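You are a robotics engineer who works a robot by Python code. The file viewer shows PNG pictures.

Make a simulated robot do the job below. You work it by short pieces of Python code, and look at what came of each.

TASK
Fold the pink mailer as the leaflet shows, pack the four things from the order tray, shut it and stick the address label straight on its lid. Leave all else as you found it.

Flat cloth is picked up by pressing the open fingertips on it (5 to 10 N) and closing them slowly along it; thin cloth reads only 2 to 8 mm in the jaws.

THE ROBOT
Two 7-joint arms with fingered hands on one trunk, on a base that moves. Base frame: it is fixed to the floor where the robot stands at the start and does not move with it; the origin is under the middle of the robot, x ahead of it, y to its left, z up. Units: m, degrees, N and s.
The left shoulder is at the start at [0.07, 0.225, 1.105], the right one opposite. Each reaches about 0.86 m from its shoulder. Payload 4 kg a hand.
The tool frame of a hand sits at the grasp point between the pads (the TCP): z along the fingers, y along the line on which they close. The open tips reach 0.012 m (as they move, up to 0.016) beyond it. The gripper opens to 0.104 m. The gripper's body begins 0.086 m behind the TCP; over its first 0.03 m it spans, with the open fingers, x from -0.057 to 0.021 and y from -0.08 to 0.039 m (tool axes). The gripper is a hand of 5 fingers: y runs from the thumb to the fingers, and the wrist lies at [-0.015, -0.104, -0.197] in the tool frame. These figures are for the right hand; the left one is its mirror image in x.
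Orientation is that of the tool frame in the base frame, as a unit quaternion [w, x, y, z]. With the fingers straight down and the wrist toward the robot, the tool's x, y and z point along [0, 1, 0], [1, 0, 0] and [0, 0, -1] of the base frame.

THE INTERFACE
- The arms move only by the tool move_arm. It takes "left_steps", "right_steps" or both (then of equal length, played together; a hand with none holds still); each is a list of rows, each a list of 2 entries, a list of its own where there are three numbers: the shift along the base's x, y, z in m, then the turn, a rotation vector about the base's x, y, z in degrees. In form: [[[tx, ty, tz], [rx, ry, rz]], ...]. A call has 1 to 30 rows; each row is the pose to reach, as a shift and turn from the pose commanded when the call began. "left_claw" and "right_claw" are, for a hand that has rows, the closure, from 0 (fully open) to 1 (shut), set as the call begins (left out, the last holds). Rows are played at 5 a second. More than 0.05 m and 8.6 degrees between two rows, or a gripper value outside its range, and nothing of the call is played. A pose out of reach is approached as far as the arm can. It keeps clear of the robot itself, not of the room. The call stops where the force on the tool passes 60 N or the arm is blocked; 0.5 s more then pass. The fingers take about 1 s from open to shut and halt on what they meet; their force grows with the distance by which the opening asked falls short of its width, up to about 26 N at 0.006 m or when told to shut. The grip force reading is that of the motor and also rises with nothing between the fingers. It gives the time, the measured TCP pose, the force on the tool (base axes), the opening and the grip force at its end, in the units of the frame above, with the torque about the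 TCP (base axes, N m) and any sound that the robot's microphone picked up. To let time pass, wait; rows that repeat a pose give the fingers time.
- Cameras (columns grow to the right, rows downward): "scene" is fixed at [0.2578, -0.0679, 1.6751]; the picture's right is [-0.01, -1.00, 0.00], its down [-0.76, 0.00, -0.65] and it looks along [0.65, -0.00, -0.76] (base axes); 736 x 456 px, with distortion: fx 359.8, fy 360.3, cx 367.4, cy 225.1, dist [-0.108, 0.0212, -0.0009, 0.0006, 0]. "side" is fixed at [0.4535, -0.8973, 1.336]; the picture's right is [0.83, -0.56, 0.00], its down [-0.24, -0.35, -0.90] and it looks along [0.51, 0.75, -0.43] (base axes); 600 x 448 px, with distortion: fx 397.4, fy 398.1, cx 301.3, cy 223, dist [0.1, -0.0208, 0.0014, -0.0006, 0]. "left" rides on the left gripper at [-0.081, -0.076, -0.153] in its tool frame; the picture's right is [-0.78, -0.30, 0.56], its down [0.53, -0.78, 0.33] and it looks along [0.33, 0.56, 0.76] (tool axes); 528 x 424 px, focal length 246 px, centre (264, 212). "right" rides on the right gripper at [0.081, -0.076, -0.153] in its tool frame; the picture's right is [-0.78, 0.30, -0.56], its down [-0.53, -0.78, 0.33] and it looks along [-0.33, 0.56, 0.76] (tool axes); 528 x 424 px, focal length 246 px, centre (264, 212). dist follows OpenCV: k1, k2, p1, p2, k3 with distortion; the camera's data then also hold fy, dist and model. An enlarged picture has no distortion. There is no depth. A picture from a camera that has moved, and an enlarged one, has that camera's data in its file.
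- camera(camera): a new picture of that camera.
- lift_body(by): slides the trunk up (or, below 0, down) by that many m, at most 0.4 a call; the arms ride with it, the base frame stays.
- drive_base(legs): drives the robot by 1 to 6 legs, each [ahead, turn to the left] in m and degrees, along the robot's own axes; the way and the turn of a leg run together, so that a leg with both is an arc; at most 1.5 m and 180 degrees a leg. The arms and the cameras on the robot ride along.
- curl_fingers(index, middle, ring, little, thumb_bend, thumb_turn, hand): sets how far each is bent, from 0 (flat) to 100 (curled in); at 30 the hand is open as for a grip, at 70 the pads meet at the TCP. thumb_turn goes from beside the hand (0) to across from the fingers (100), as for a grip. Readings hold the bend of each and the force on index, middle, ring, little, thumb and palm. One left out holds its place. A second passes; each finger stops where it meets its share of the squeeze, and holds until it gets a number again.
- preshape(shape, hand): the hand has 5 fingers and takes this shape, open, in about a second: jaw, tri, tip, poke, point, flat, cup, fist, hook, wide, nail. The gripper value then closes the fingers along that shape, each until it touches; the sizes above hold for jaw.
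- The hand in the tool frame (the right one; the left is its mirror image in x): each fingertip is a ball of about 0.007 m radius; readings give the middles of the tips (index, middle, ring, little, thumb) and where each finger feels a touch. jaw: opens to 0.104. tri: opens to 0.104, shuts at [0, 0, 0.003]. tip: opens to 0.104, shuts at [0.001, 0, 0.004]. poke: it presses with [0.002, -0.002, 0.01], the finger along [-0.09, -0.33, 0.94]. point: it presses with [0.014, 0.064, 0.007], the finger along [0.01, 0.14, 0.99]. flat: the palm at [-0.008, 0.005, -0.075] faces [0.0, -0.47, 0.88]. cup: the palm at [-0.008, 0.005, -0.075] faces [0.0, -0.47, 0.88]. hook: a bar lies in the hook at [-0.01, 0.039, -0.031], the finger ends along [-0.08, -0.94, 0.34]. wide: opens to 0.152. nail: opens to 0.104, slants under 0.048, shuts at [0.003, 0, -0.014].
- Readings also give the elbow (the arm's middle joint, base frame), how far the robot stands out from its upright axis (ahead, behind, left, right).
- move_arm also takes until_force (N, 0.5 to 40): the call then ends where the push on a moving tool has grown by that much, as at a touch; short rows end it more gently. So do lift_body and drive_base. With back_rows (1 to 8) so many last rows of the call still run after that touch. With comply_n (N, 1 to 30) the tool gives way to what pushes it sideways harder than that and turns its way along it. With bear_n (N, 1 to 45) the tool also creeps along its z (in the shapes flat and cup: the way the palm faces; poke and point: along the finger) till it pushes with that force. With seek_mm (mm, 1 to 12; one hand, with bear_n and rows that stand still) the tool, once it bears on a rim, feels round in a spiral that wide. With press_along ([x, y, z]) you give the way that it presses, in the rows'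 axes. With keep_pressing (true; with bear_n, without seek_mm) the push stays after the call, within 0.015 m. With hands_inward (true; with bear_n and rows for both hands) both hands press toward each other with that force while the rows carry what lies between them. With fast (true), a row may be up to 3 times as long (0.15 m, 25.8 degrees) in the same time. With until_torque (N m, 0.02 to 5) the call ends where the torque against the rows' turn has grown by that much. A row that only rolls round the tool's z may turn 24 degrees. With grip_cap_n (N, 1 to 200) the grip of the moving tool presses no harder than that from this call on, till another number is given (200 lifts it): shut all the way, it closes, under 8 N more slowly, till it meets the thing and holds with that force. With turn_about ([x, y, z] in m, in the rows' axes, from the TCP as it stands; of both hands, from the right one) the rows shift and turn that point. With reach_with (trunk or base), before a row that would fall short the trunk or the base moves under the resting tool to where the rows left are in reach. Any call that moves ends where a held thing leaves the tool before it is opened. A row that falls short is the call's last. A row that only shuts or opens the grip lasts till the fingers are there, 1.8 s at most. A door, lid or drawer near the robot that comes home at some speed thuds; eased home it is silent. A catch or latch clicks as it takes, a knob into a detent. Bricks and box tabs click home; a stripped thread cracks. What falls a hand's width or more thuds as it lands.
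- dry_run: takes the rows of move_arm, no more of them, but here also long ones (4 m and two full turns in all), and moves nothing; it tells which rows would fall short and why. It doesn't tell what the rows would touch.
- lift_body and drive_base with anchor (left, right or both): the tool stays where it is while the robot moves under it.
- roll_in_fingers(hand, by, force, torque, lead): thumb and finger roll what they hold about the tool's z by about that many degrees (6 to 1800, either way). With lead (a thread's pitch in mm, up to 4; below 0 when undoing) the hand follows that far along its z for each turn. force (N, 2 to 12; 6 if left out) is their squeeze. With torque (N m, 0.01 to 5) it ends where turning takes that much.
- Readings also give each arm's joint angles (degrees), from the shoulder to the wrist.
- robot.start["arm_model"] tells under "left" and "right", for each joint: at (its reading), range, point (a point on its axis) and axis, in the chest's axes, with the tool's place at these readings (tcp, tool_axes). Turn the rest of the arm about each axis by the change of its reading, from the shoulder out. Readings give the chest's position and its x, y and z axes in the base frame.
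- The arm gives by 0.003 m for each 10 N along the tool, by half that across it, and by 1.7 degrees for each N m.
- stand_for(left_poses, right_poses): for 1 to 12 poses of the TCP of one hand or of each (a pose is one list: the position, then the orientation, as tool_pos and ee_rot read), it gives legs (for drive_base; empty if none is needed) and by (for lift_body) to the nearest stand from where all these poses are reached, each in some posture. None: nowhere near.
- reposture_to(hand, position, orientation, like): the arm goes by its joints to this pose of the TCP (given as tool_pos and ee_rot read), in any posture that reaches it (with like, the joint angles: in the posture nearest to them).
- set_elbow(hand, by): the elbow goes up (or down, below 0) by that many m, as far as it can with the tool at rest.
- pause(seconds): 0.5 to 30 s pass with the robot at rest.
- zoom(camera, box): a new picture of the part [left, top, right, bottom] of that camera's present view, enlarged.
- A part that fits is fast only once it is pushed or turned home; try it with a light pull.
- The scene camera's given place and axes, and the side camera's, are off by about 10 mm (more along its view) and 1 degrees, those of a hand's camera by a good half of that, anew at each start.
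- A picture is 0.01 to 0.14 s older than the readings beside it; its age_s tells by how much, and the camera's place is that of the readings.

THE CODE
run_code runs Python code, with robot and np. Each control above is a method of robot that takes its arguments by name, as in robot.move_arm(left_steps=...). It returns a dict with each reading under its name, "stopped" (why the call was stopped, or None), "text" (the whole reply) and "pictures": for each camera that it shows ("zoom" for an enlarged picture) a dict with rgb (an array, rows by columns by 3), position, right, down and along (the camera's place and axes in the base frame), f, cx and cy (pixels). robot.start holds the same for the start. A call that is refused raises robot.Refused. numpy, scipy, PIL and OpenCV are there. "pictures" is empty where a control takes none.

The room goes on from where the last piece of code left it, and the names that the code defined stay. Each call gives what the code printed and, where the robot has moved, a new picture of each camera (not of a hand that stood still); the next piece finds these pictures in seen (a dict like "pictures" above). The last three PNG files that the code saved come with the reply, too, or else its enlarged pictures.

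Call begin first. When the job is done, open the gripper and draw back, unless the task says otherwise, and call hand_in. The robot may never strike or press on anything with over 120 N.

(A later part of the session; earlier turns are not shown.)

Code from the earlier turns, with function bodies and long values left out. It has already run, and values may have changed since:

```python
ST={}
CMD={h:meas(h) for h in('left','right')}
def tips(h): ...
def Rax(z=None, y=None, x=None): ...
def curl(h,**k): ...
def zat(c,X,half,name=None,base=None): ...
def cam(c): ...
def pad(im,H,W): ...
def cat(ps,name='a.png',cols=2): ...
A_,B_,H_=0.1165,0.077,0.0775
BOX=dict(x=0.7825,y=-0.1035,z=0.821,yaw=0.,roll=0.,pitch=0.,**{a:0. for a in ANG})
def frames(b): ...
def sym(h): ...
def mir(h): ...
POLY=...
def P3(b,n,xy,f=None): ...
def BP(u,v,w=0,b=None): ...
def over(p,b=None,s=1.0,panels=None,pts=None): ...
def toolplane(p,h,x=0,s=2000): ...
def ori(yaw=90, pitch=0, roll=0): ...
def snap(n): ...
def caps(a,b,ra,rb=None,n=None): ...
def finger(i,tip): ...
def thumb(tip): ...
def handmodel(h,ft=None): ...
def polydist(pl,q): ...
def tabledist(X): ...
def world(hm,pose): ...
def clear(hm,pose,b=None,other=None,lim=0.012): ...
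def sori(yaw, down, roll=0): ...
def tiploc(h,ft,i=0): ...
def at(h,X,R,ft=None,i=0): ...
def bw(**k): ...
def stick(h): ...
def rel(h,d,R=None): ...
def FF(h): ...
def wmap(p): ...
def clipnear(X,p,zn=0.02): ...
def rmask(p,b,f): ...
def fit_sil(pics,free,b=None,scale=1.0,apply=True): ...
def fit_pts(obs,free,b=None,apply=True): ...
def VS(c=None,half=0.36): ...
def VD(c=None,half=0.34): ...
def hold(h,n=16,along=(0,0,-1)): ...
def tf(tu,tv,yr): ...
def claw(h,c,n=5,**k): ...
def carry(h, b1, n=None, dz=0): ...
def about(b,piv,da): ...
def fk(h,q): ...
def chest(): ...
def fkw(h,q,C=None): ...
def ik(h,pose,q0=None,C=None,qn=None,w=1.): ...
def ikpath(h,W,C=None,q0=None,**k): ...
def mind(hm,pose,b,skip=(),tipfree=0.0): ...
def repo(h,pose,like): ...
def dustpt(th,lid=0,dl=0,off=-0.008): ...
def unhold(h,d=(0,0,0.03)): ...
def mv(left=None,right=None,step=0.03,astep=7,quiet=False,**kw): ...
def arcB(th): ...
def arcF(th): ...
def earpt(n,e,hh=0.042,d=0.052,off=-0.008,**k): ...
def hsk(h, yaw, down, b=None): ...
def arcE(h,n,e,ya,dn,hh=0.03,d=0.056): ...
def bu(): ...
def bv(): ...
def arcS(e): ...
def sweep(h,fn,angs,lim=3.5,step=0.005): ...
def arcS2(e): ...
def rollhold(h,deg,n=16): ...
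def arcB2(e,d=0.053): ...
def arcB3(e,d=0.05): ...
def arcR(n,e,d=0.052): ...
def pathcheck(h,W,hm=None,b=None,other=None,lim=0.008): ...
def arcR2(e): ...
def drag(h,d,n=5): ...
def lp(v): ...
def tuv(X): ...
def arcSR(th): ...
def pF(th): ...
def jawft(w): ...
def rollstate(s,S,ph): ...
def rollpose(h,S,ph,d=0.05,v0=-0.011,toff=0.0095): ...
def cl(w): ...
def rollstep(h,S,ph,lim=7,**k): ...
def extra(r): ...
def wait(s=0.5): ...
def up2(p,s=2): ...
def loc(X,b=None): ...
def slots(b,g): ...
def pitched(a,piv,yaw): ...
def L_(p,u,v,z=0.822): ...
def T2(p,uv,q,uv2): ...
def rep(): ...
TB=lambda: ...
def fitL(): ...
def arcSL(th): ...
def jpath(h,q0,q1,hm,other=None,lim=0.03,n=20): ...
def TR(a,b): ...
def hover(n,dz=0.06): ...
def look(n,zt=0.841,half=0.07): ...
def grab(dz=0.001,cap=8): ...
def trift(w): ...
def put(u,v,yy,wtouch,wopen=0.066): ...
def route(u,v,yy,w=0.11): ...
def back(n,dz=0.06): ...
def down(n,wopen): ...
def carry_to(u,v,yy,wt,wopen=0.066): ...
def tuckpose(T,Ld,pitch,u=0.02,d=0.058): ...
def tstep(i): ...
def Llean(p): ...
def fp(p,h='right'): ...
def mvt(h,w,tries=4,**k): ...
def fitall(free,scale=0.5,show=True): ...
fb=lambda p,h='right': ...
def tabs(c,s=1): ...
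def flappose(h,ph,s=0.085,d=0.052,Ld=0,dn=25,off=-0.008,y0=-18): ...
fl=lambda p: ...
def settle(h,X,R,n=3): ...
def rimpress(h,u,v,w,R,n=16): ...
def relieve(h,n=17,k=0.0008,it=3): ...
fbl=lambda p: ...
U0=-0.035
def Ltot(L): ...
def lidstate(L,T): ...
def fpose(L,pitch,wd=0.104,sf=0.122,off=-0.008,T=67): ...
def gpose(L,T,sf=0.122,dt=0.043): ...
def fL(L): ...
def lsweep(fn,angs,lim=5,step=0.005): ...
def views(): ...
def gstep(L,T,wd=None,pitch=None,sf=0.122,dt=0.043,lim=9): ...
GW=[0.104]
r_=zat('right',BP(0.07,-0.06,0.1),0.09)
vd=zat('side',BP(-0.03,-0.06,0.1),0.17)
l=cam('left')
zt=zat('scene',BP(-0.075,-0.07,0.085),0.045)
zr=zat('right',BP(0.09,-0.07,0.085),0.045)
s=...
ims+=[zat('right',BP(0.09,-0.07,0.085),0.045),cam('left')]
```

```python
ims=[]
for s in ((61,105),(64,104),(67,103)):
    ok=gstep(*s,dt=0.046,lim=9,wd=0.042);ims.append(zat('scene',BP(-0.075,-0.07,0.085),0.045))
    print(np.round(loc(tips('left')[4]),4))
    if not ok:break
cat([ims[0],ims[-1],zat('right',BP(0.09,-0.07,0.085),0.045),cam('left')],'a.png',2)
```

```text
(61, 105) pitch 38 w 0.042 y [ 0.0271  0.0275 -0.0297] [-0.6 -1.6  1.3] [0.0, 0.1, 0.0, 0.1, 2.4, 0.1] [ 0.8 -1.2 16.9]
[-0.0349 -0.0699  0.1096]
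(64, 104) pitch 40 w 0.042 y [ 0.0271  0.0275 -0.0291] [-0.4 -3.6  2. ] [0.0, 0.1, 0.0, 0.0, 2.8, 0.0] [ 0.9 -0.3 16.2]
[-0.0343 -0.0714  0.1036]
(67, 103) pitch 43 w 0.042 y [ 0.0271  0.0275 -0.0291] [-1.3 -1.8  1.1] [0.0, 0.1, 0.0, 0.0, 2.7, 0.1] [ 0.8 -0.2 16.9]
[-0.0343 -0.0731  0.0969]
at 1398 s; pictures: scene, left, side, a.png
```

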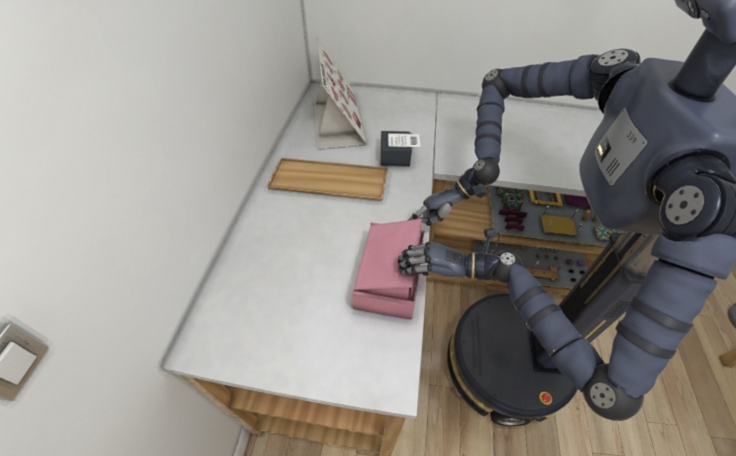

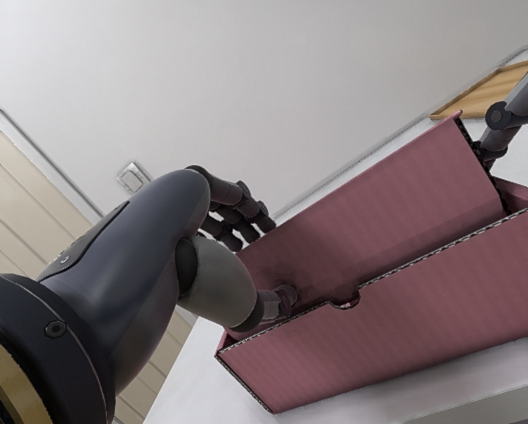

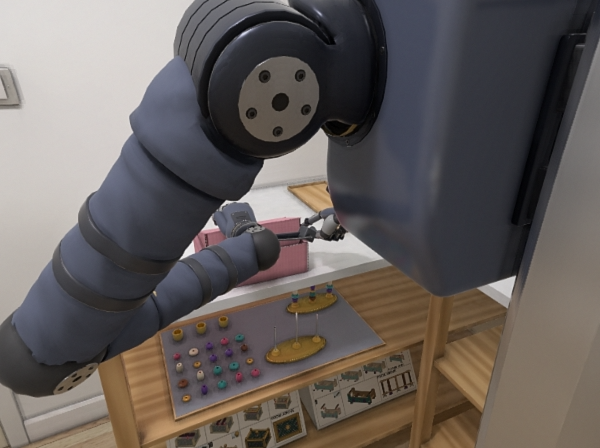

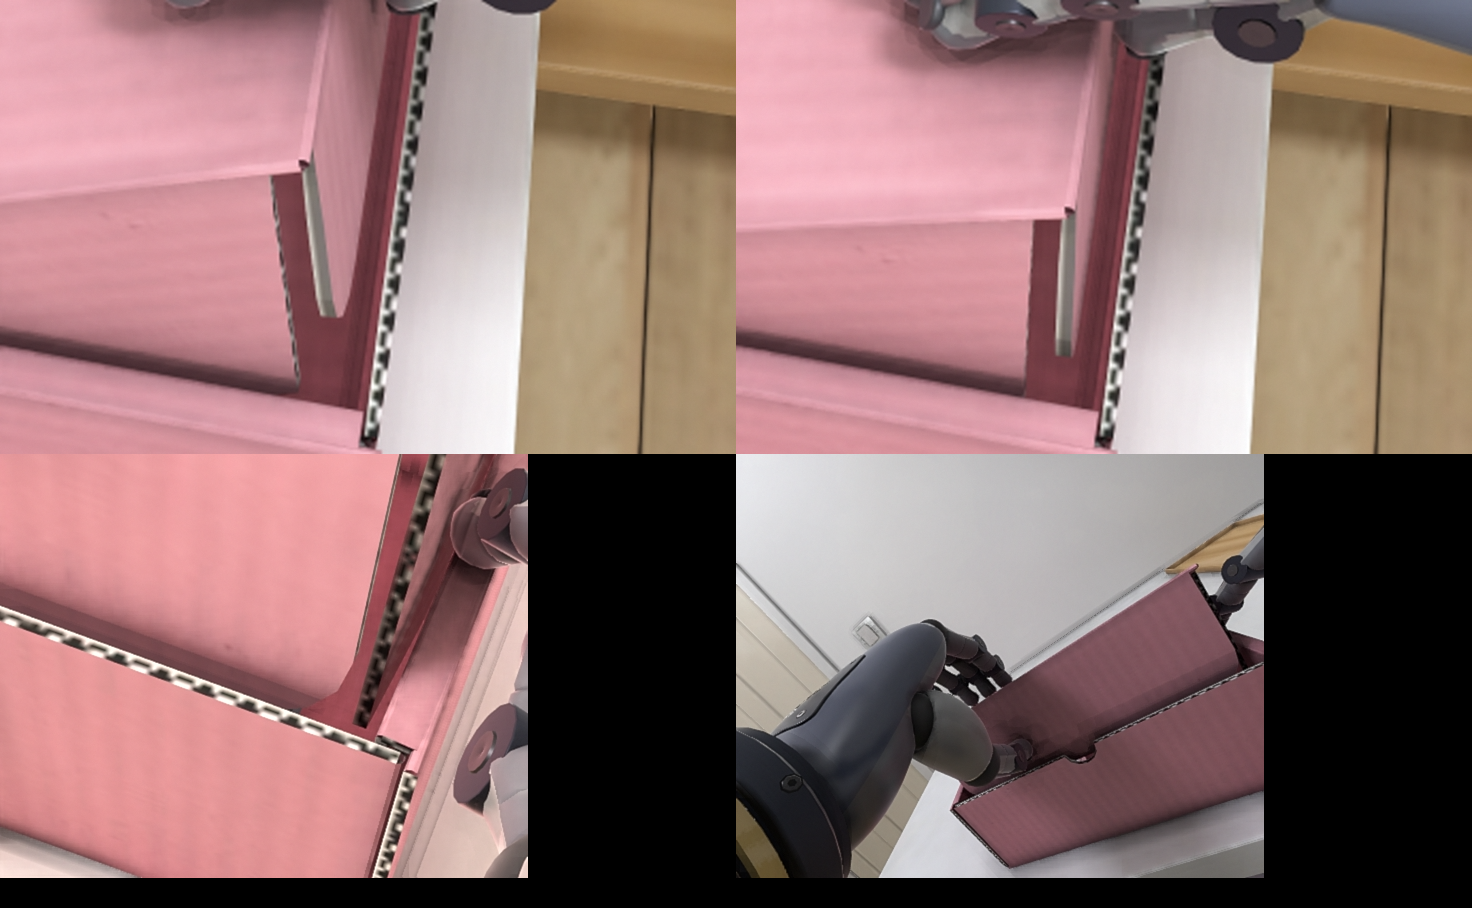

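```python
import inspect
print(BOX)
print(GW,U0)
r=robot.pause(seconds=0.5); print(r['text'])
```

```text
{'x': np.float64(0.8141010765373553), 'y': np.float64(-0.13231501249673308), 'z': 0.821, 'yaw': -11.6875, 'roll': 0.0, 'pitch': 0.0, 'F': 91.0, 'B': 88.25, 'Lid': 56.75, 'Tuck': 104, 'DL': 91.5, 'DR': 92.0, 'eFL': 90.0, 'eFR': 90.0, 'eBL': 90.0, 'eBR': 90.0, 'SL': 90.0, 'SR': 90.0, 'rL': 90.0, 'rR': 90.0, 'IL': 90.0, 'IR': 90.0}
[np.float64(0.0423492155649262)] -0.035
time: 1398.9
left_tool_pos: [0.7702, -0.1776, 0.9393]
left_ee_rot: [0.035, 0.094, 0.928, 0.36]
left_contact_force: [-0.2, -2.4, 0.7]
left_mean force: [-0.61, -2.46, 1.42]
left_ft_torque: [-0.05, 0.0, -0.01]
left_width: 0.0427
left_gripper_force: 0.0
left_shape: jaw
left_bend: [54.0, 54.0, 54.0, 54.0, 54.0, 100.0]
left_finger forces: [0.0, 0.1, 0.0, 0.1, 2.1, 0.1]
left_fingertips: [[-0.0058, 0.0271, 0.0035], [0.0106, 0.0275, 0.0043], [0.0266, 0.0285, -0.0002], [0.042, 0.0308, -0.0118], [0.0005, -0.0291, 0.0024]]
left_touch: [-, -, -, -, [0.0005, -0.025, 0.0086]]
left_joint angles: [14.9, 39.4, -61.3, 115.4, -48.1, -58.9, 87.0]
left_elbow: [0.4249, -0.4923, 1.0458]
right_tool_pos: [0.9226, -0.2546, 0.8863]
right_ee_rot: [-0.21, 0.101, 0.971, 0.049]
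right_contact_force: [-0.2, -0.7, 16.8]
right_mean force: [0.05, -0.66, 16.26]
right_still pressing with: 17
right_ft_torque: [1.22, 0.01, -0.02]
right_width: 0.0327
right_gripper_force: 8.5
right_shape: fingers
right_bend: [18.0, 100.0, 100.0, 100.0, 100.0, 93.0]
right_finger forces: [16.3, 0.0, 0.1, 0.0, 0.0, 0.1]
right_fingertips: [[0.0224, 0.0755, -0.0068], [-0.0103, -0.0071, -0.0573], [-0.0254, -0.0087, -0.0631], [-0.037, -0.01, -0.067], [0.0112, 0.0369, -0.0338]]
right_touch: [[0.0217, 0.075, -0.0022], -, -, -, -]
right_joint angles: [57.9, 38.8, -103.1, 115.4, 3.2, -58.7, 118.7]
right_elbow: [1.2753, -0.4634, 1.1543]
trunk travel left (down, up): [-0.797, 0.143]
robot x, y, heading: [0.8226, -0.6974, 82.0]
stands out: [0.545, 0.27, 0.496, 0.486]
chest position: [0.8213, -0.6996, 1.3022]
chest axes: [[0.1417, 0.9899, 0.0023], [-0.9899, 0.1417, 0.0], [-0.0004, -0.0022, 1.0]]
stops so far: 1
at 1399 s; pictures: scene, side
```

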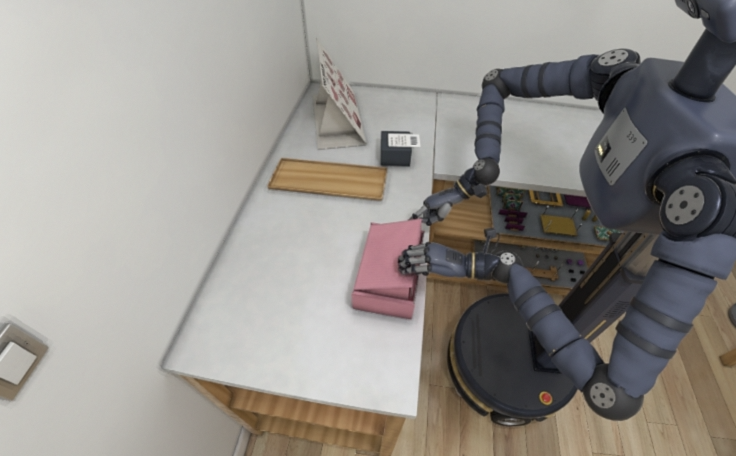

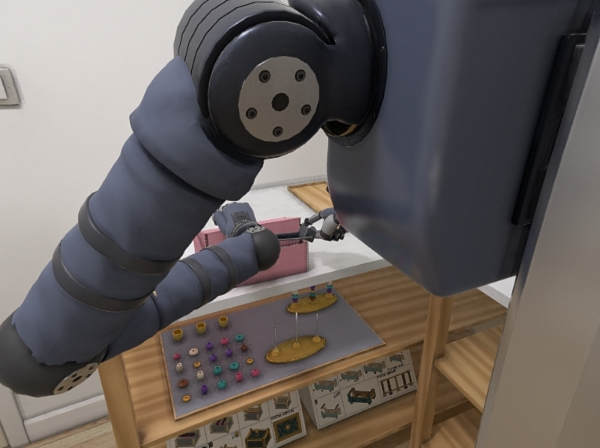

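```python
BOX['Lid']=Ltot(67);BOX['Tuck']=103
zt=zat('scene',BP(-0.02,0.0,0.1),0.2);r_=cam('right');l=cam('left');vd=zat('side',BP(0,-0.05,0.07),0.22)
cat([zt,vd,r_,l],'a.png',2)
cat([over(zt),over(vd),over(r_),over(l)],'b.png',2)
print(loc(tips('left')),loc(tips('right')))
print(POLY['Tuck'],POLY['Lid'],POLY['DL'],H_,B_,A_)
```

```text
[[-0.028  -0.0308  0.134 ]
 [-0.0444 -0.0301  0.1337]
 [-0.0604 -0.0324  0.1377]
 [-0.0758 -0.0386  0.1479]
 [-0.0343 -0.0731  0.0969]] [[ 0.1146 -0.0229  0.0848]
 [ 0.1642 -0.1079  0.1126]
 [ 0.1803 -0.1097  0.1115]
 [ 0.1925 -0.1111  0.1101]
 [ 0.1355 -0.0629  0.1026]]
[(0.101, 0), (0.101, 0.055), (0.096, 0.068), (0.083, 0.073), (-0.083, 0.073), (-0.096, 0.068), (-0.101, 0.055), (-0.101, 0)] [(0.1075, 0), (0.1075, 0.1485), (-0.1075, 0.1485), (-0.1075, 0)] [(0.0025, 0), (0.01, 0.0205), (0.0215, 0.038), (0.044, 0.0555), (0.0665, 0.0685), (0.119, 0.0685), (0.143, 0)] 0.0775 0.077 0.1165
at 1399 s; pictures: a.png, b.png
```

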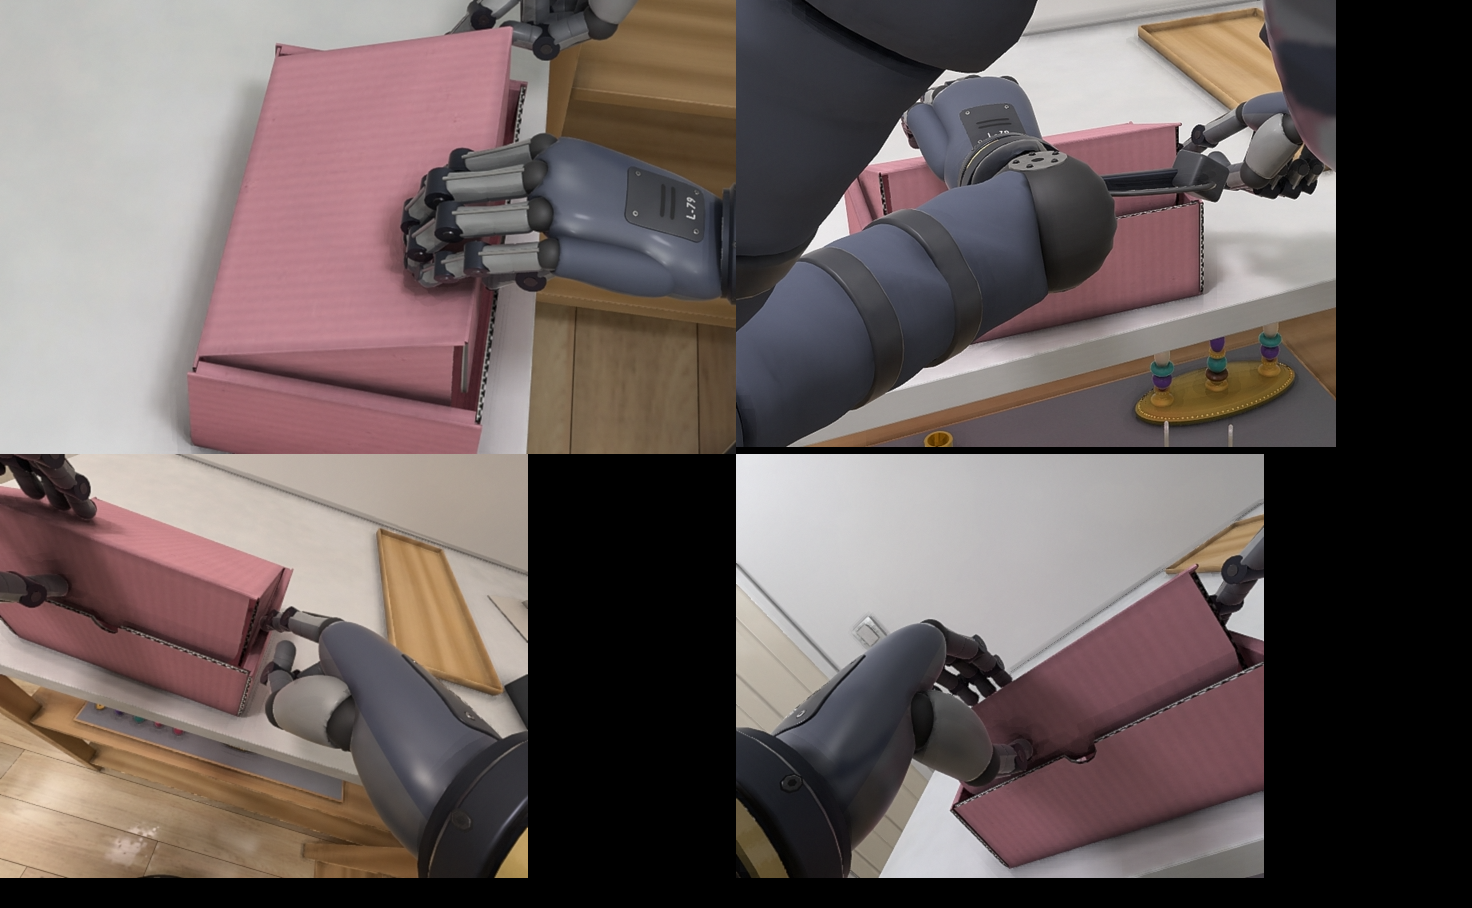

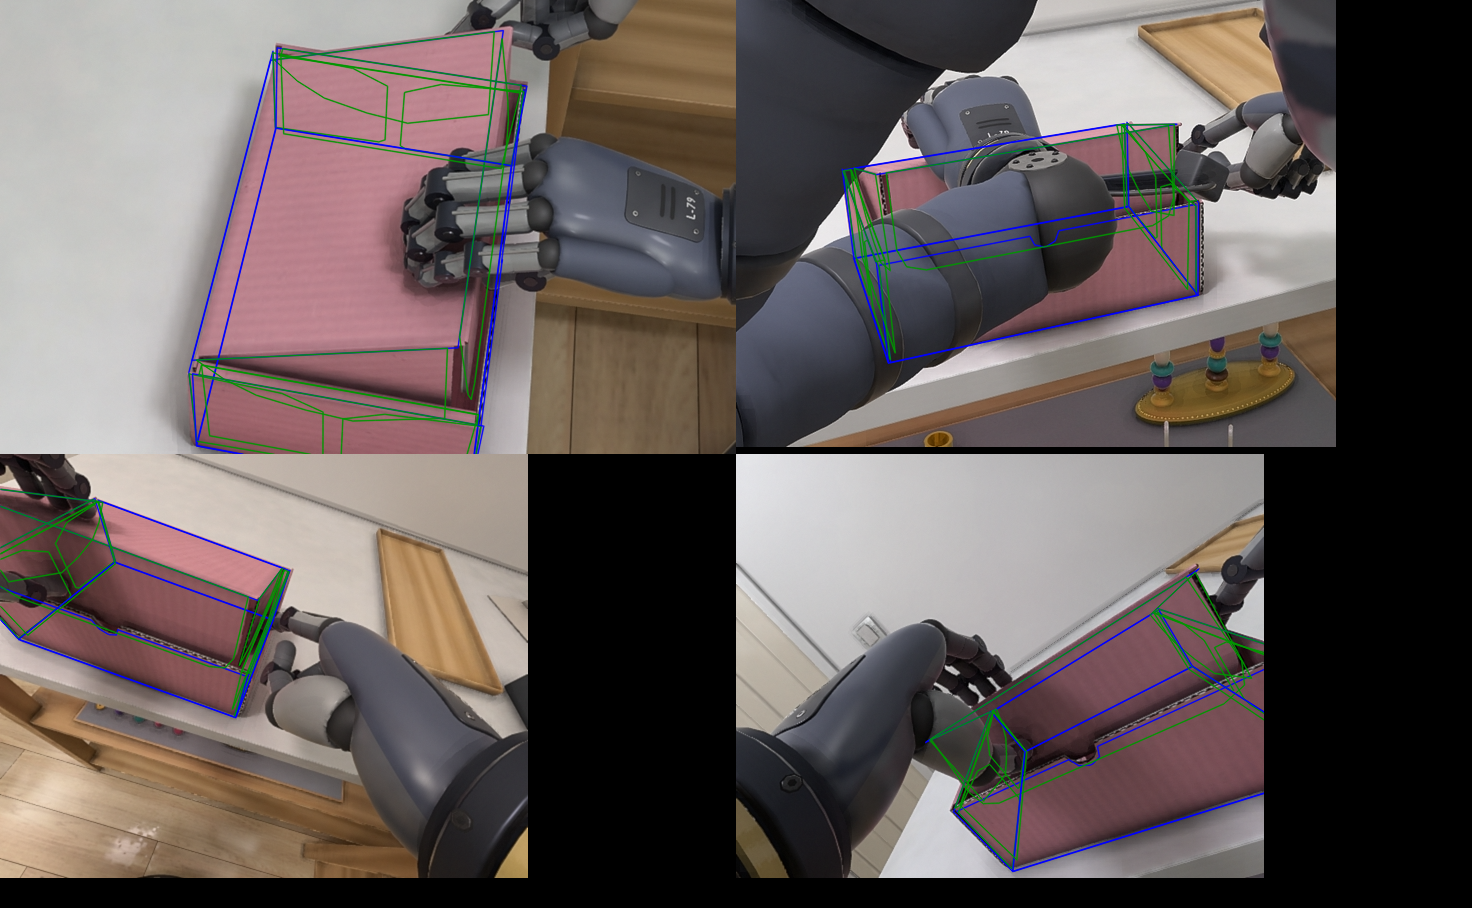

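```python
gstep(68,103,dt=0.046,wd=0.042)
th=tips('left')[4].copy();ftl=np.array(ST['left_fingertips'][4]);R0=CMD['left'][1]
thc=CMD['left'][0]+R0.apply(ftl)
for dp in [3,6,9,12]:
    R=Rax(bu(),-dp)*R0 if 'Rax' in globals() else None
    mvt('left',(thc-R.apply(ftl),R),step=0.004,astep=3,quiet=True);wait()
    f=ST['left_finger forces'];print(dp,loc(tips('left'))[[0,1,4]].round(4).tolist(),FF('left'),f,FF('right'))
    if f[0]+f[1]>1.2: break
zt=zat('scene',BP(-0.02,0.0,0.1),0.2);r_=cam('right');l=cam('left')
cat([zt,r_,l],'a.png',2)
```

```text
(68, 103) pitch 44 w 0.042 y [ 0.0271  0.0275 -0.0298] [-0.7 -2.4  1.4] [0.1, 0.0, 0.0, 0.1, 3.0, 0.0] [ 0.3 -0.5 16.6]
Traceback (most recent call last):
  File "code190", line 5, in <module>
    R=Rax(bu(),-dp)*R0 if 'Rax' in globals() else None
      ~~~^^^^^^^^^^
  File "code7", line 18, in Rax
    y=np.array(y,float); y-=z*(y@z); y/=np.linalg.norm(y); x=np.cross(y,z)
                               ~^~
ValueError: matmul: Input operand 0 does not have enough dimensions (has 0, gufunc core with signature (n?,k),(k,m?)->(n?,m?) requires 1)
at 1400 s; pictures: scene, left, side
```

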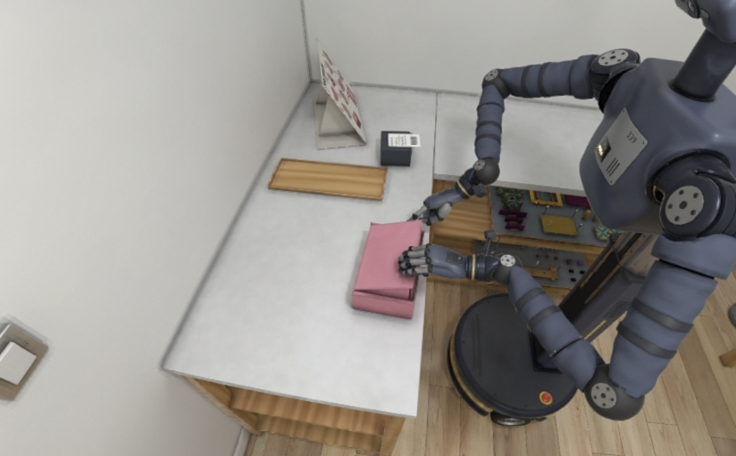

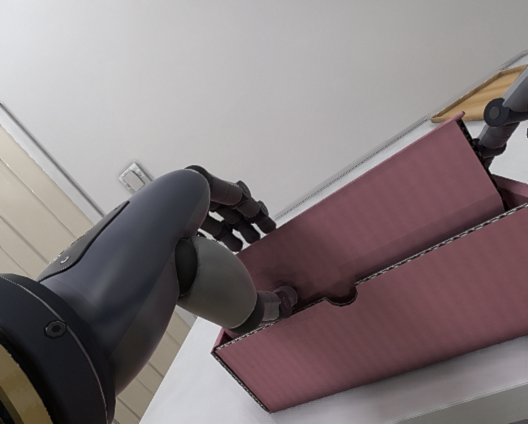

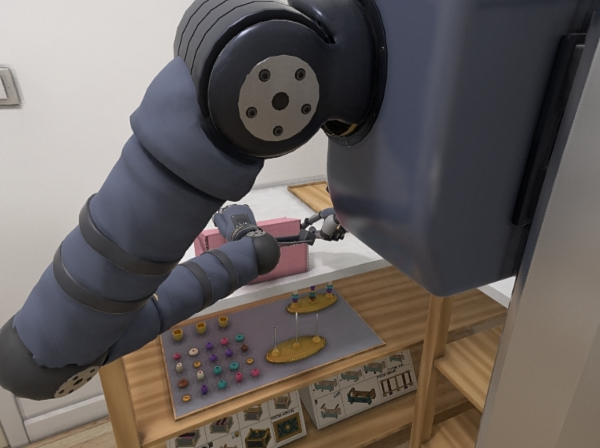

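```python
ftl=np.array(ST['left_fingertips'][4]);R0=CMD['left'][1]
thc=CMD['left'][0]+R0.apply(ftl)
for p_ in [41,38,35,32]:
    R=ori(BOX['yaw']+90,p_)
    mvt('left',(thc-R.apply(ftl),R),step=0.004,astep=3,quiet=True);wait()
    f=ST['left_finger forces'];print(p_,loc(tips('left'))[[0,1,4]].round(4).tolist(),FF('left'),f,FF('right'))
    if f[0]+f[1]>1.2: break
zt=zat('scene',BP(-0.02,0.0,0.1),0.2);r_=cam('right');l=cam('left')
cat([zt,r_,l],'a.png',2)
```

```text
41 [[-0.0291, -0.0299, 0.1288], [-0.0455, -0.0291, 0.1284], [-0.0341, -0.0729, 0.0922]] [-0.3 -2.9  1.1] [0.1, 0.3, 0.0, 0.0, 2.8, 0.1] [-0.2  0.5 16.2]
38 [[-0.0284, -0.0275, 0.1263], [-0.0451, -0.0274, 0.1264], [-0.0345, -0.0722, 0.0927]] [-0.8 -0.8  2.2] [2.2, 1.5, 1.0, 0.0, 3.5, 0.1] [ 0.6 -0.8 15.6]
at 1402 s; pictures: scene, left, side, a.png
```

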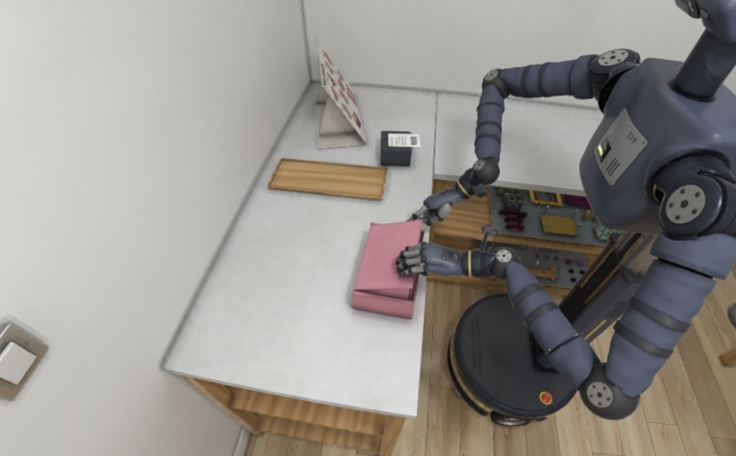

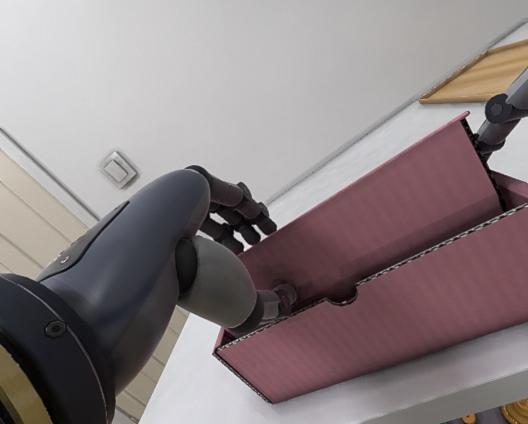

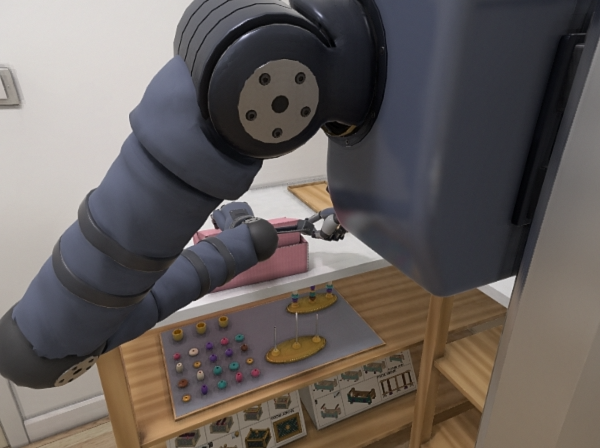

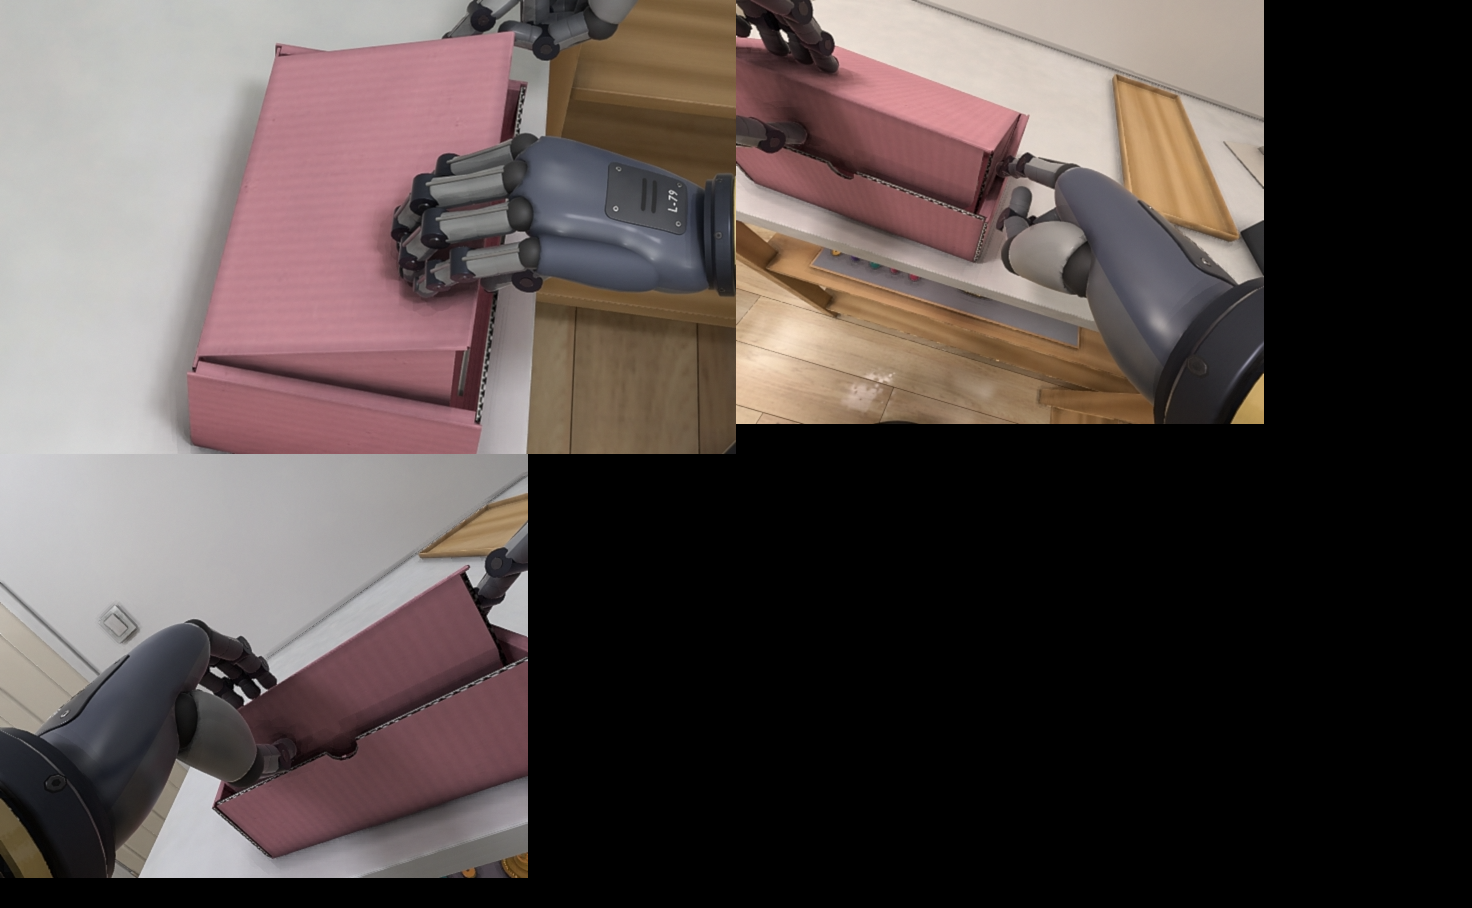

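```python
fti=np.array(ST['left_fingertips'][0]);ic=CMD['left'][0]+CMD['left'][1].apply(fti)
for p_ in [34,30,26]:
    R=ori(BOX['yaw']+90,p_)
    mvt('left',(ic-R.apply(fti),R),step=0.004,astep=2,quiet=True);wait()
    f=ST['left_finger forces'];print(p_,loc(tips('left'))[[0,1,4]].round(4).tolist(),FF('left'),f,FF('right'))
zt=zat('scene',BP(-0.02,0.0,0.1),0.2);r_=cam('right');l=cam('left')
cat([zt,r_,l],'a.png',2)
```

```text
34 [[-0.0287, -0.0275, 0.1274], [-0.0454, -0.0274, 0.1275], [-0.0341, -0.0752, 0.0948]] [ 0.8 -0.6  1. ] [0.9, 0.8, 0.5, 0.0, 2.0, 0.1] [-0.5 -0.3 16.7]
30 [[-0.0295, -0.0273, 0.1265], [-0.0459, -0.028, 0.1262], [-0.0356, -0.0769, 0.098]] [ 0.5 -0.3  1.5] [0.1, 1.4, 0.0, 0.0, 0.7, 0.0] [ 1.  -1.8 16.6]
STOPPED stopped in row 2 (left hand): the held thing left the tool; the commanded pose is now the measured one
left pos [ 0.7694 -0.1774  0.9377] err [0. 0. 0.] aerr 0.0 F [-0.7, 0.7, -0.6] w 0.0425 ff [0.0, 0.0, 0.0, 0.0, 0.1, 0.1] q [22.4, 39.9, -59.5, 119.7, -18.4, -65.8, 70.8]
26 [[-0.029, -0.0267, 0.1267], [-0.0459, -0.0267, 0.1263], [-0.0351, -0.0782, 0.1009]] [-0.6  0.4  0. ] [0.0, 0.0, 0.1, 0.0, 0.0, 0.0] [ 0.6 -1.1 17.2]
at 1407 s; pictures: scene, left, side, a.png
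```

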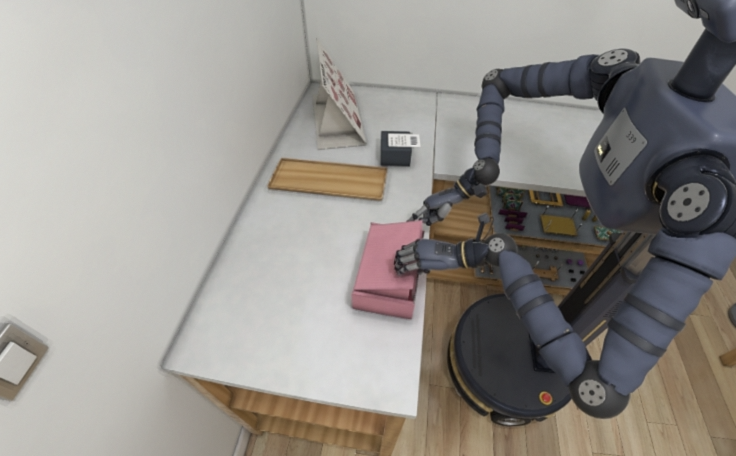

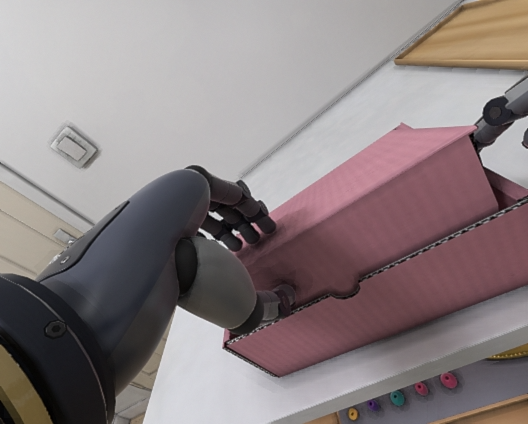

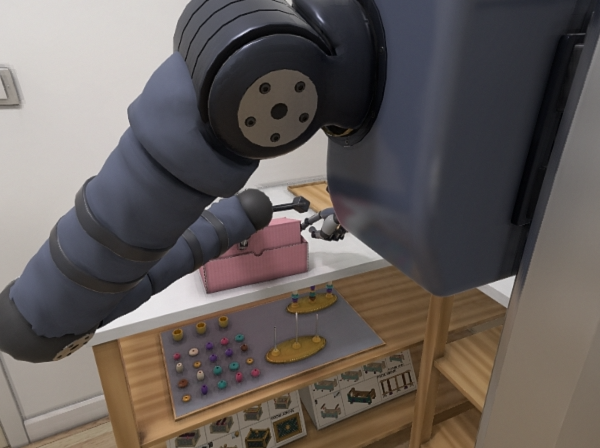

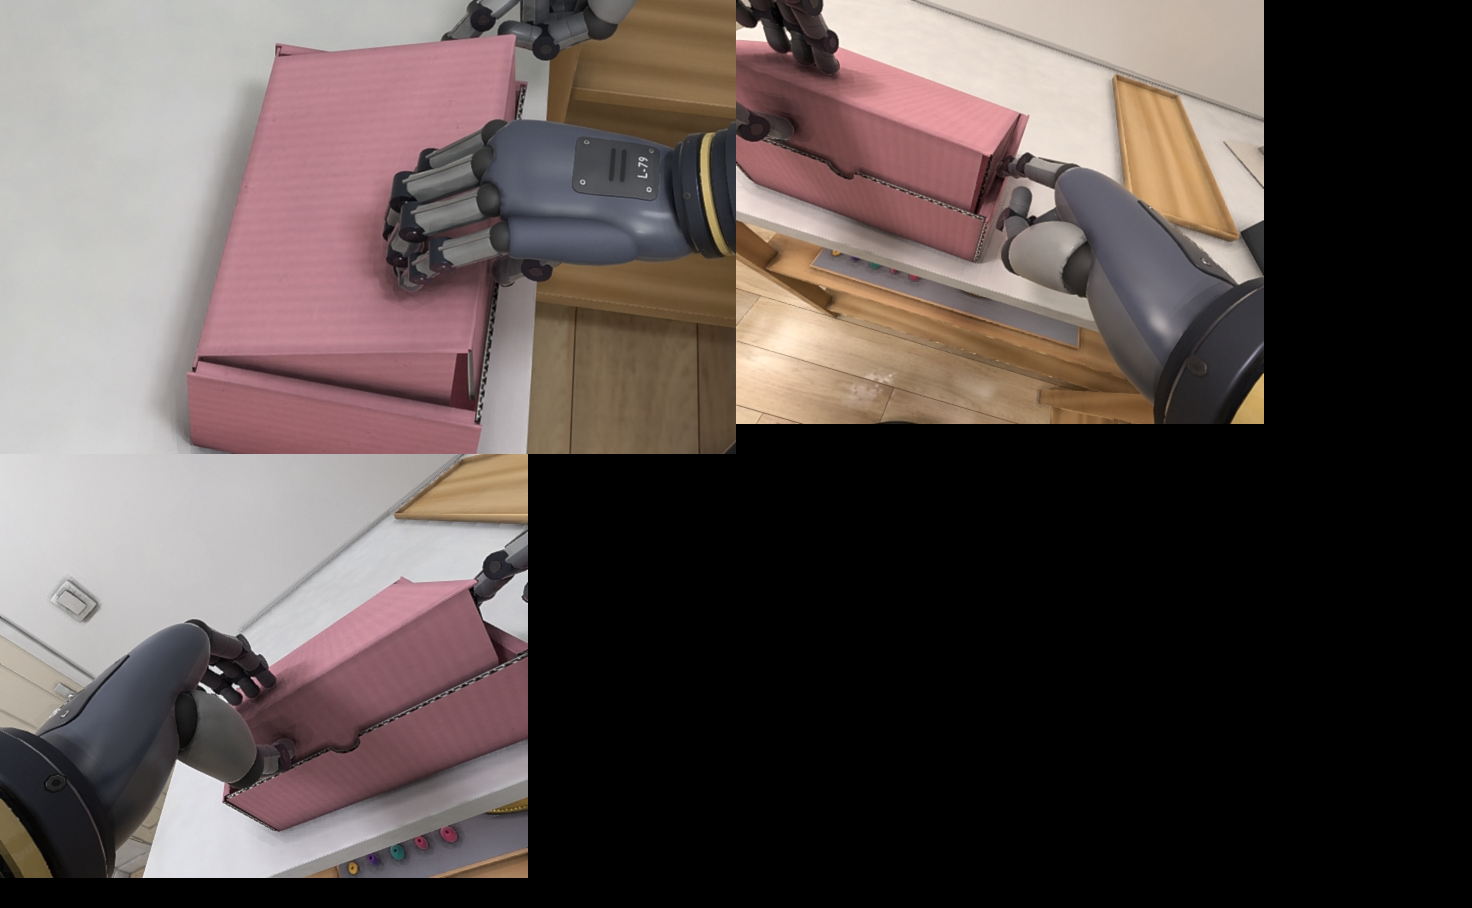

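```python
unhold('right',(0,0,0.009))
print(FF('right'),ST['right_finger forces'],loc(tips('right'))[0])
mv(right=rel('right',0.03*bu()+np.array([0,0,0.01])),step=0.008,quiet=True);wait()
mv(right=rel('right',0.03*bu()+np.array([0,0,0.03])),step=0.015,quiet=True);wait()
print(FF('right'),ST['right_finger forces'],loc(tips('right'))[0],ST['left_finger forces'])
zt=zat('scene',BP(-0.02,0.0,0.1),0.2);r_=cam('right');l=cam('left')
cat([zt,r_,l],'a.png',2)
```

```text
[-0.9  3.9  8.5] [8.2, 0.0, 0.1, 0.1, 0.0, 0.0] [ 0.1165 -0.0272  0.084 ]
[0.4 1.  0.5] [0.0, 0.0, 0.1, 0.0, 0.1, 0.0] [ 0.181  -0.0387  0.1099] [0.1, 0.0, 0.0, 0.0, 0.2, 0.0]
at 1412 s; pictures: scene, right, side, a.png
```

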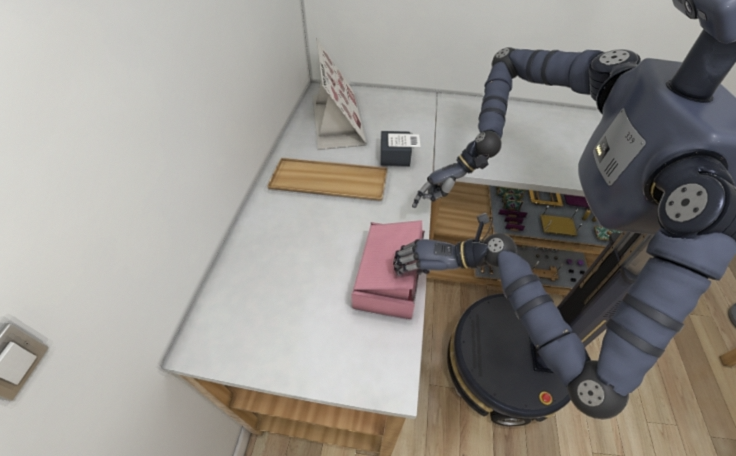

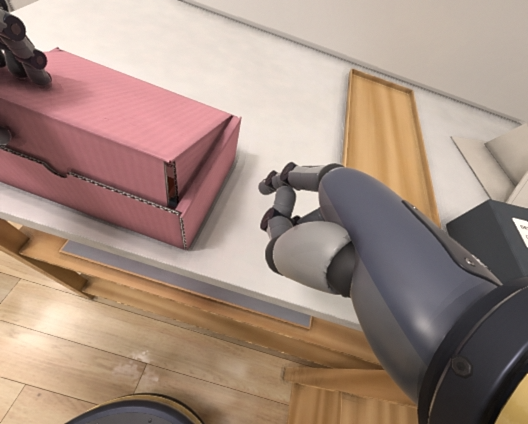

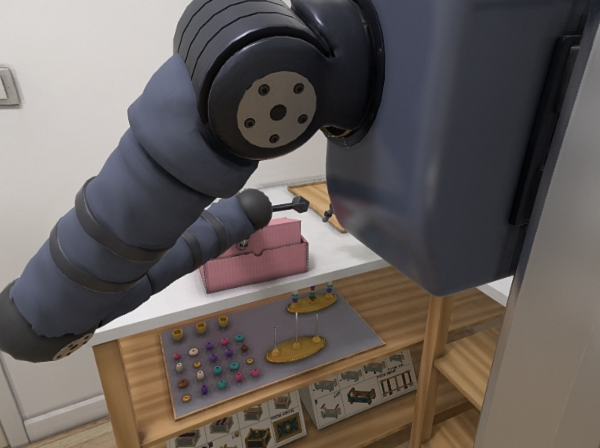

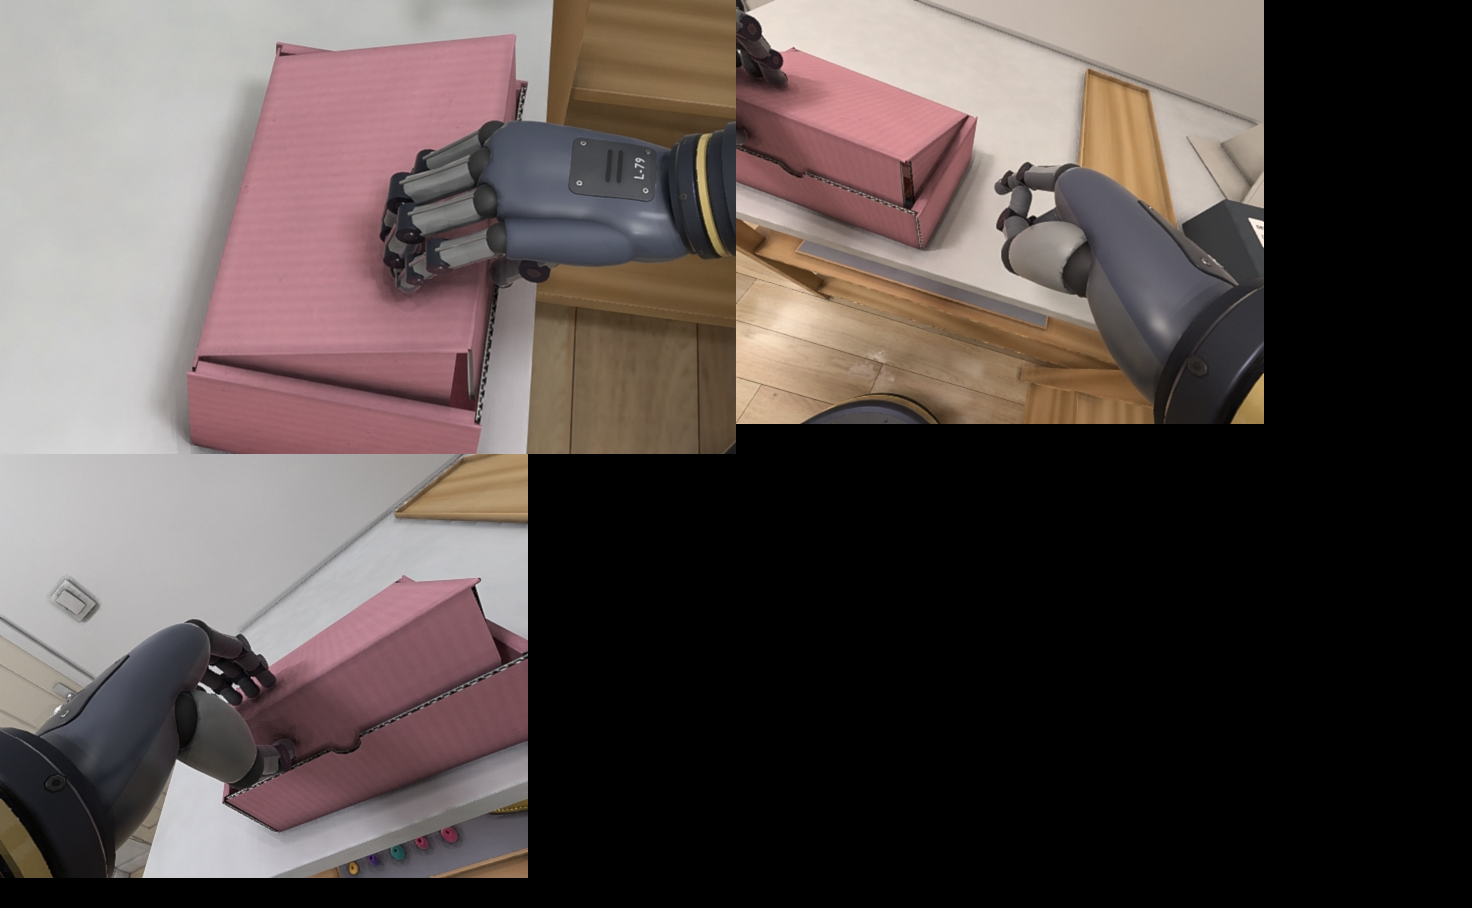

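```python
r=curl('left',thumb_bend=30);print(ST['left_fingertips'],ST['left_finger forces'],loc(tips('left'))[[0,4]])
fti=np.array(ST['left_fingertips'][0])
X=tips('left')[0];f=frames(lidstate(69,100))['Lid'];print('tip in lid frame',(X-f[:3,3])@f[:3,:3])
def lp(L,pitch=24,sf=0.115,off=-0.0085,u=-0.029):
    R=ori(BOX['yaw']+90,pitch);Pf=P3(lidstate(L,100),'Lid',[u,sf,off])[0]
    return (Pf-R.apply(fti),R)
print(lp(69)[0]-CMD['left'][0])
```

```text
[[-0.0055, 0.028, 0.0027], [0.0112, 0.0294, 0.0041], [0.0277, 0.029, 0.0001], [0.0416, 0.0305, -0.0116], [0.0049, -0.0593, 0.0005]] [0.1, 0.6, 0.0, 0.0, 0.0, 0.1] [[-0.03   -0.0272  0.1262]
 [-0.0407 -0.1066  0.0901]]
tip in lid frame [-0.03    0.1169 -0.0073]
[0.0009 0.0017 0.0016]
at 1413 s; pictures: scene, left, side
```

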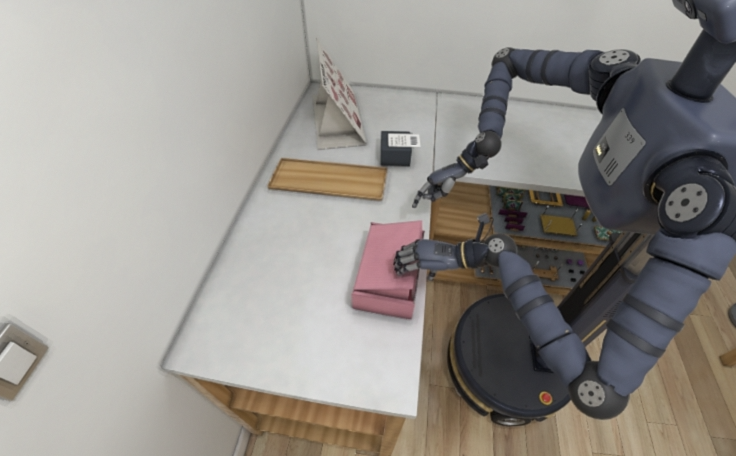

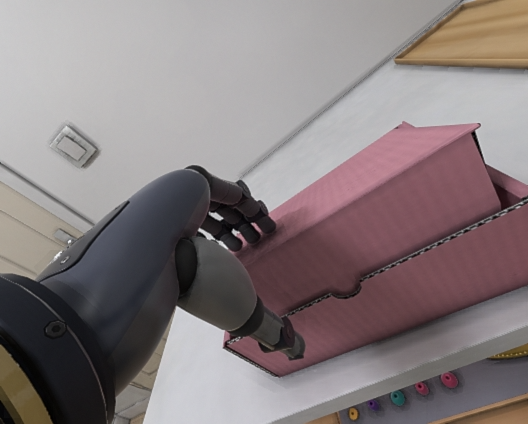

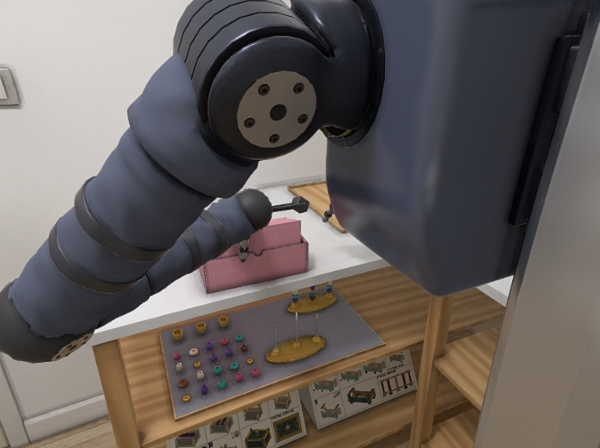

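```python
ok=lsweep(lambda L:lp(L,24,0.117,-0.0075),[71,73,75,77,79,81],lim=7,step=0.004)
zt=zat('scene',BP(-0.02,0.0,0.1),0.2);r_=cam('right');l=cam('left');vd=zat('side',BP(0,-0.05,0.07),0.2)
cat([zt,vd,r_,l],'a.png',2)
```

```text
71 [0.  0.1 1.3] [0.2, 1.4, 0.0, 0.0, 0.0, 0.0] [-0.4 -0.7 -0.3]
73 [-0.3  1.9  1.8] [0.1, 1.4, 0.0, 0.0, 0.0, 0.1] [ 0.3  0.5 -0.2]
75 [0.1 0.9 0.3] [0.0, 1.0, 0.0, 0.0, 0.0, 0.1] [-0.1  0.4  0.2]
77 [ 0.3 -0.4  1.3] [0.0, 1.6, 0.1, 0.0, 0.0, 0.0] [ 0.4  0.3 -0.4]
79 [0.5 0.8 1.1] [0.0, 1.5, 0.0, 0.0, 0.0, 0.0] [ 0.2 -0.1 -0.4]
81 [-0.6  0.3  1.7] [0.0, 1.4, 0.0, 0.0, 0.1, 0.0] [0.1 0.4 0.1]
at 1421 s; pictures: scene, left, side, a.png
```

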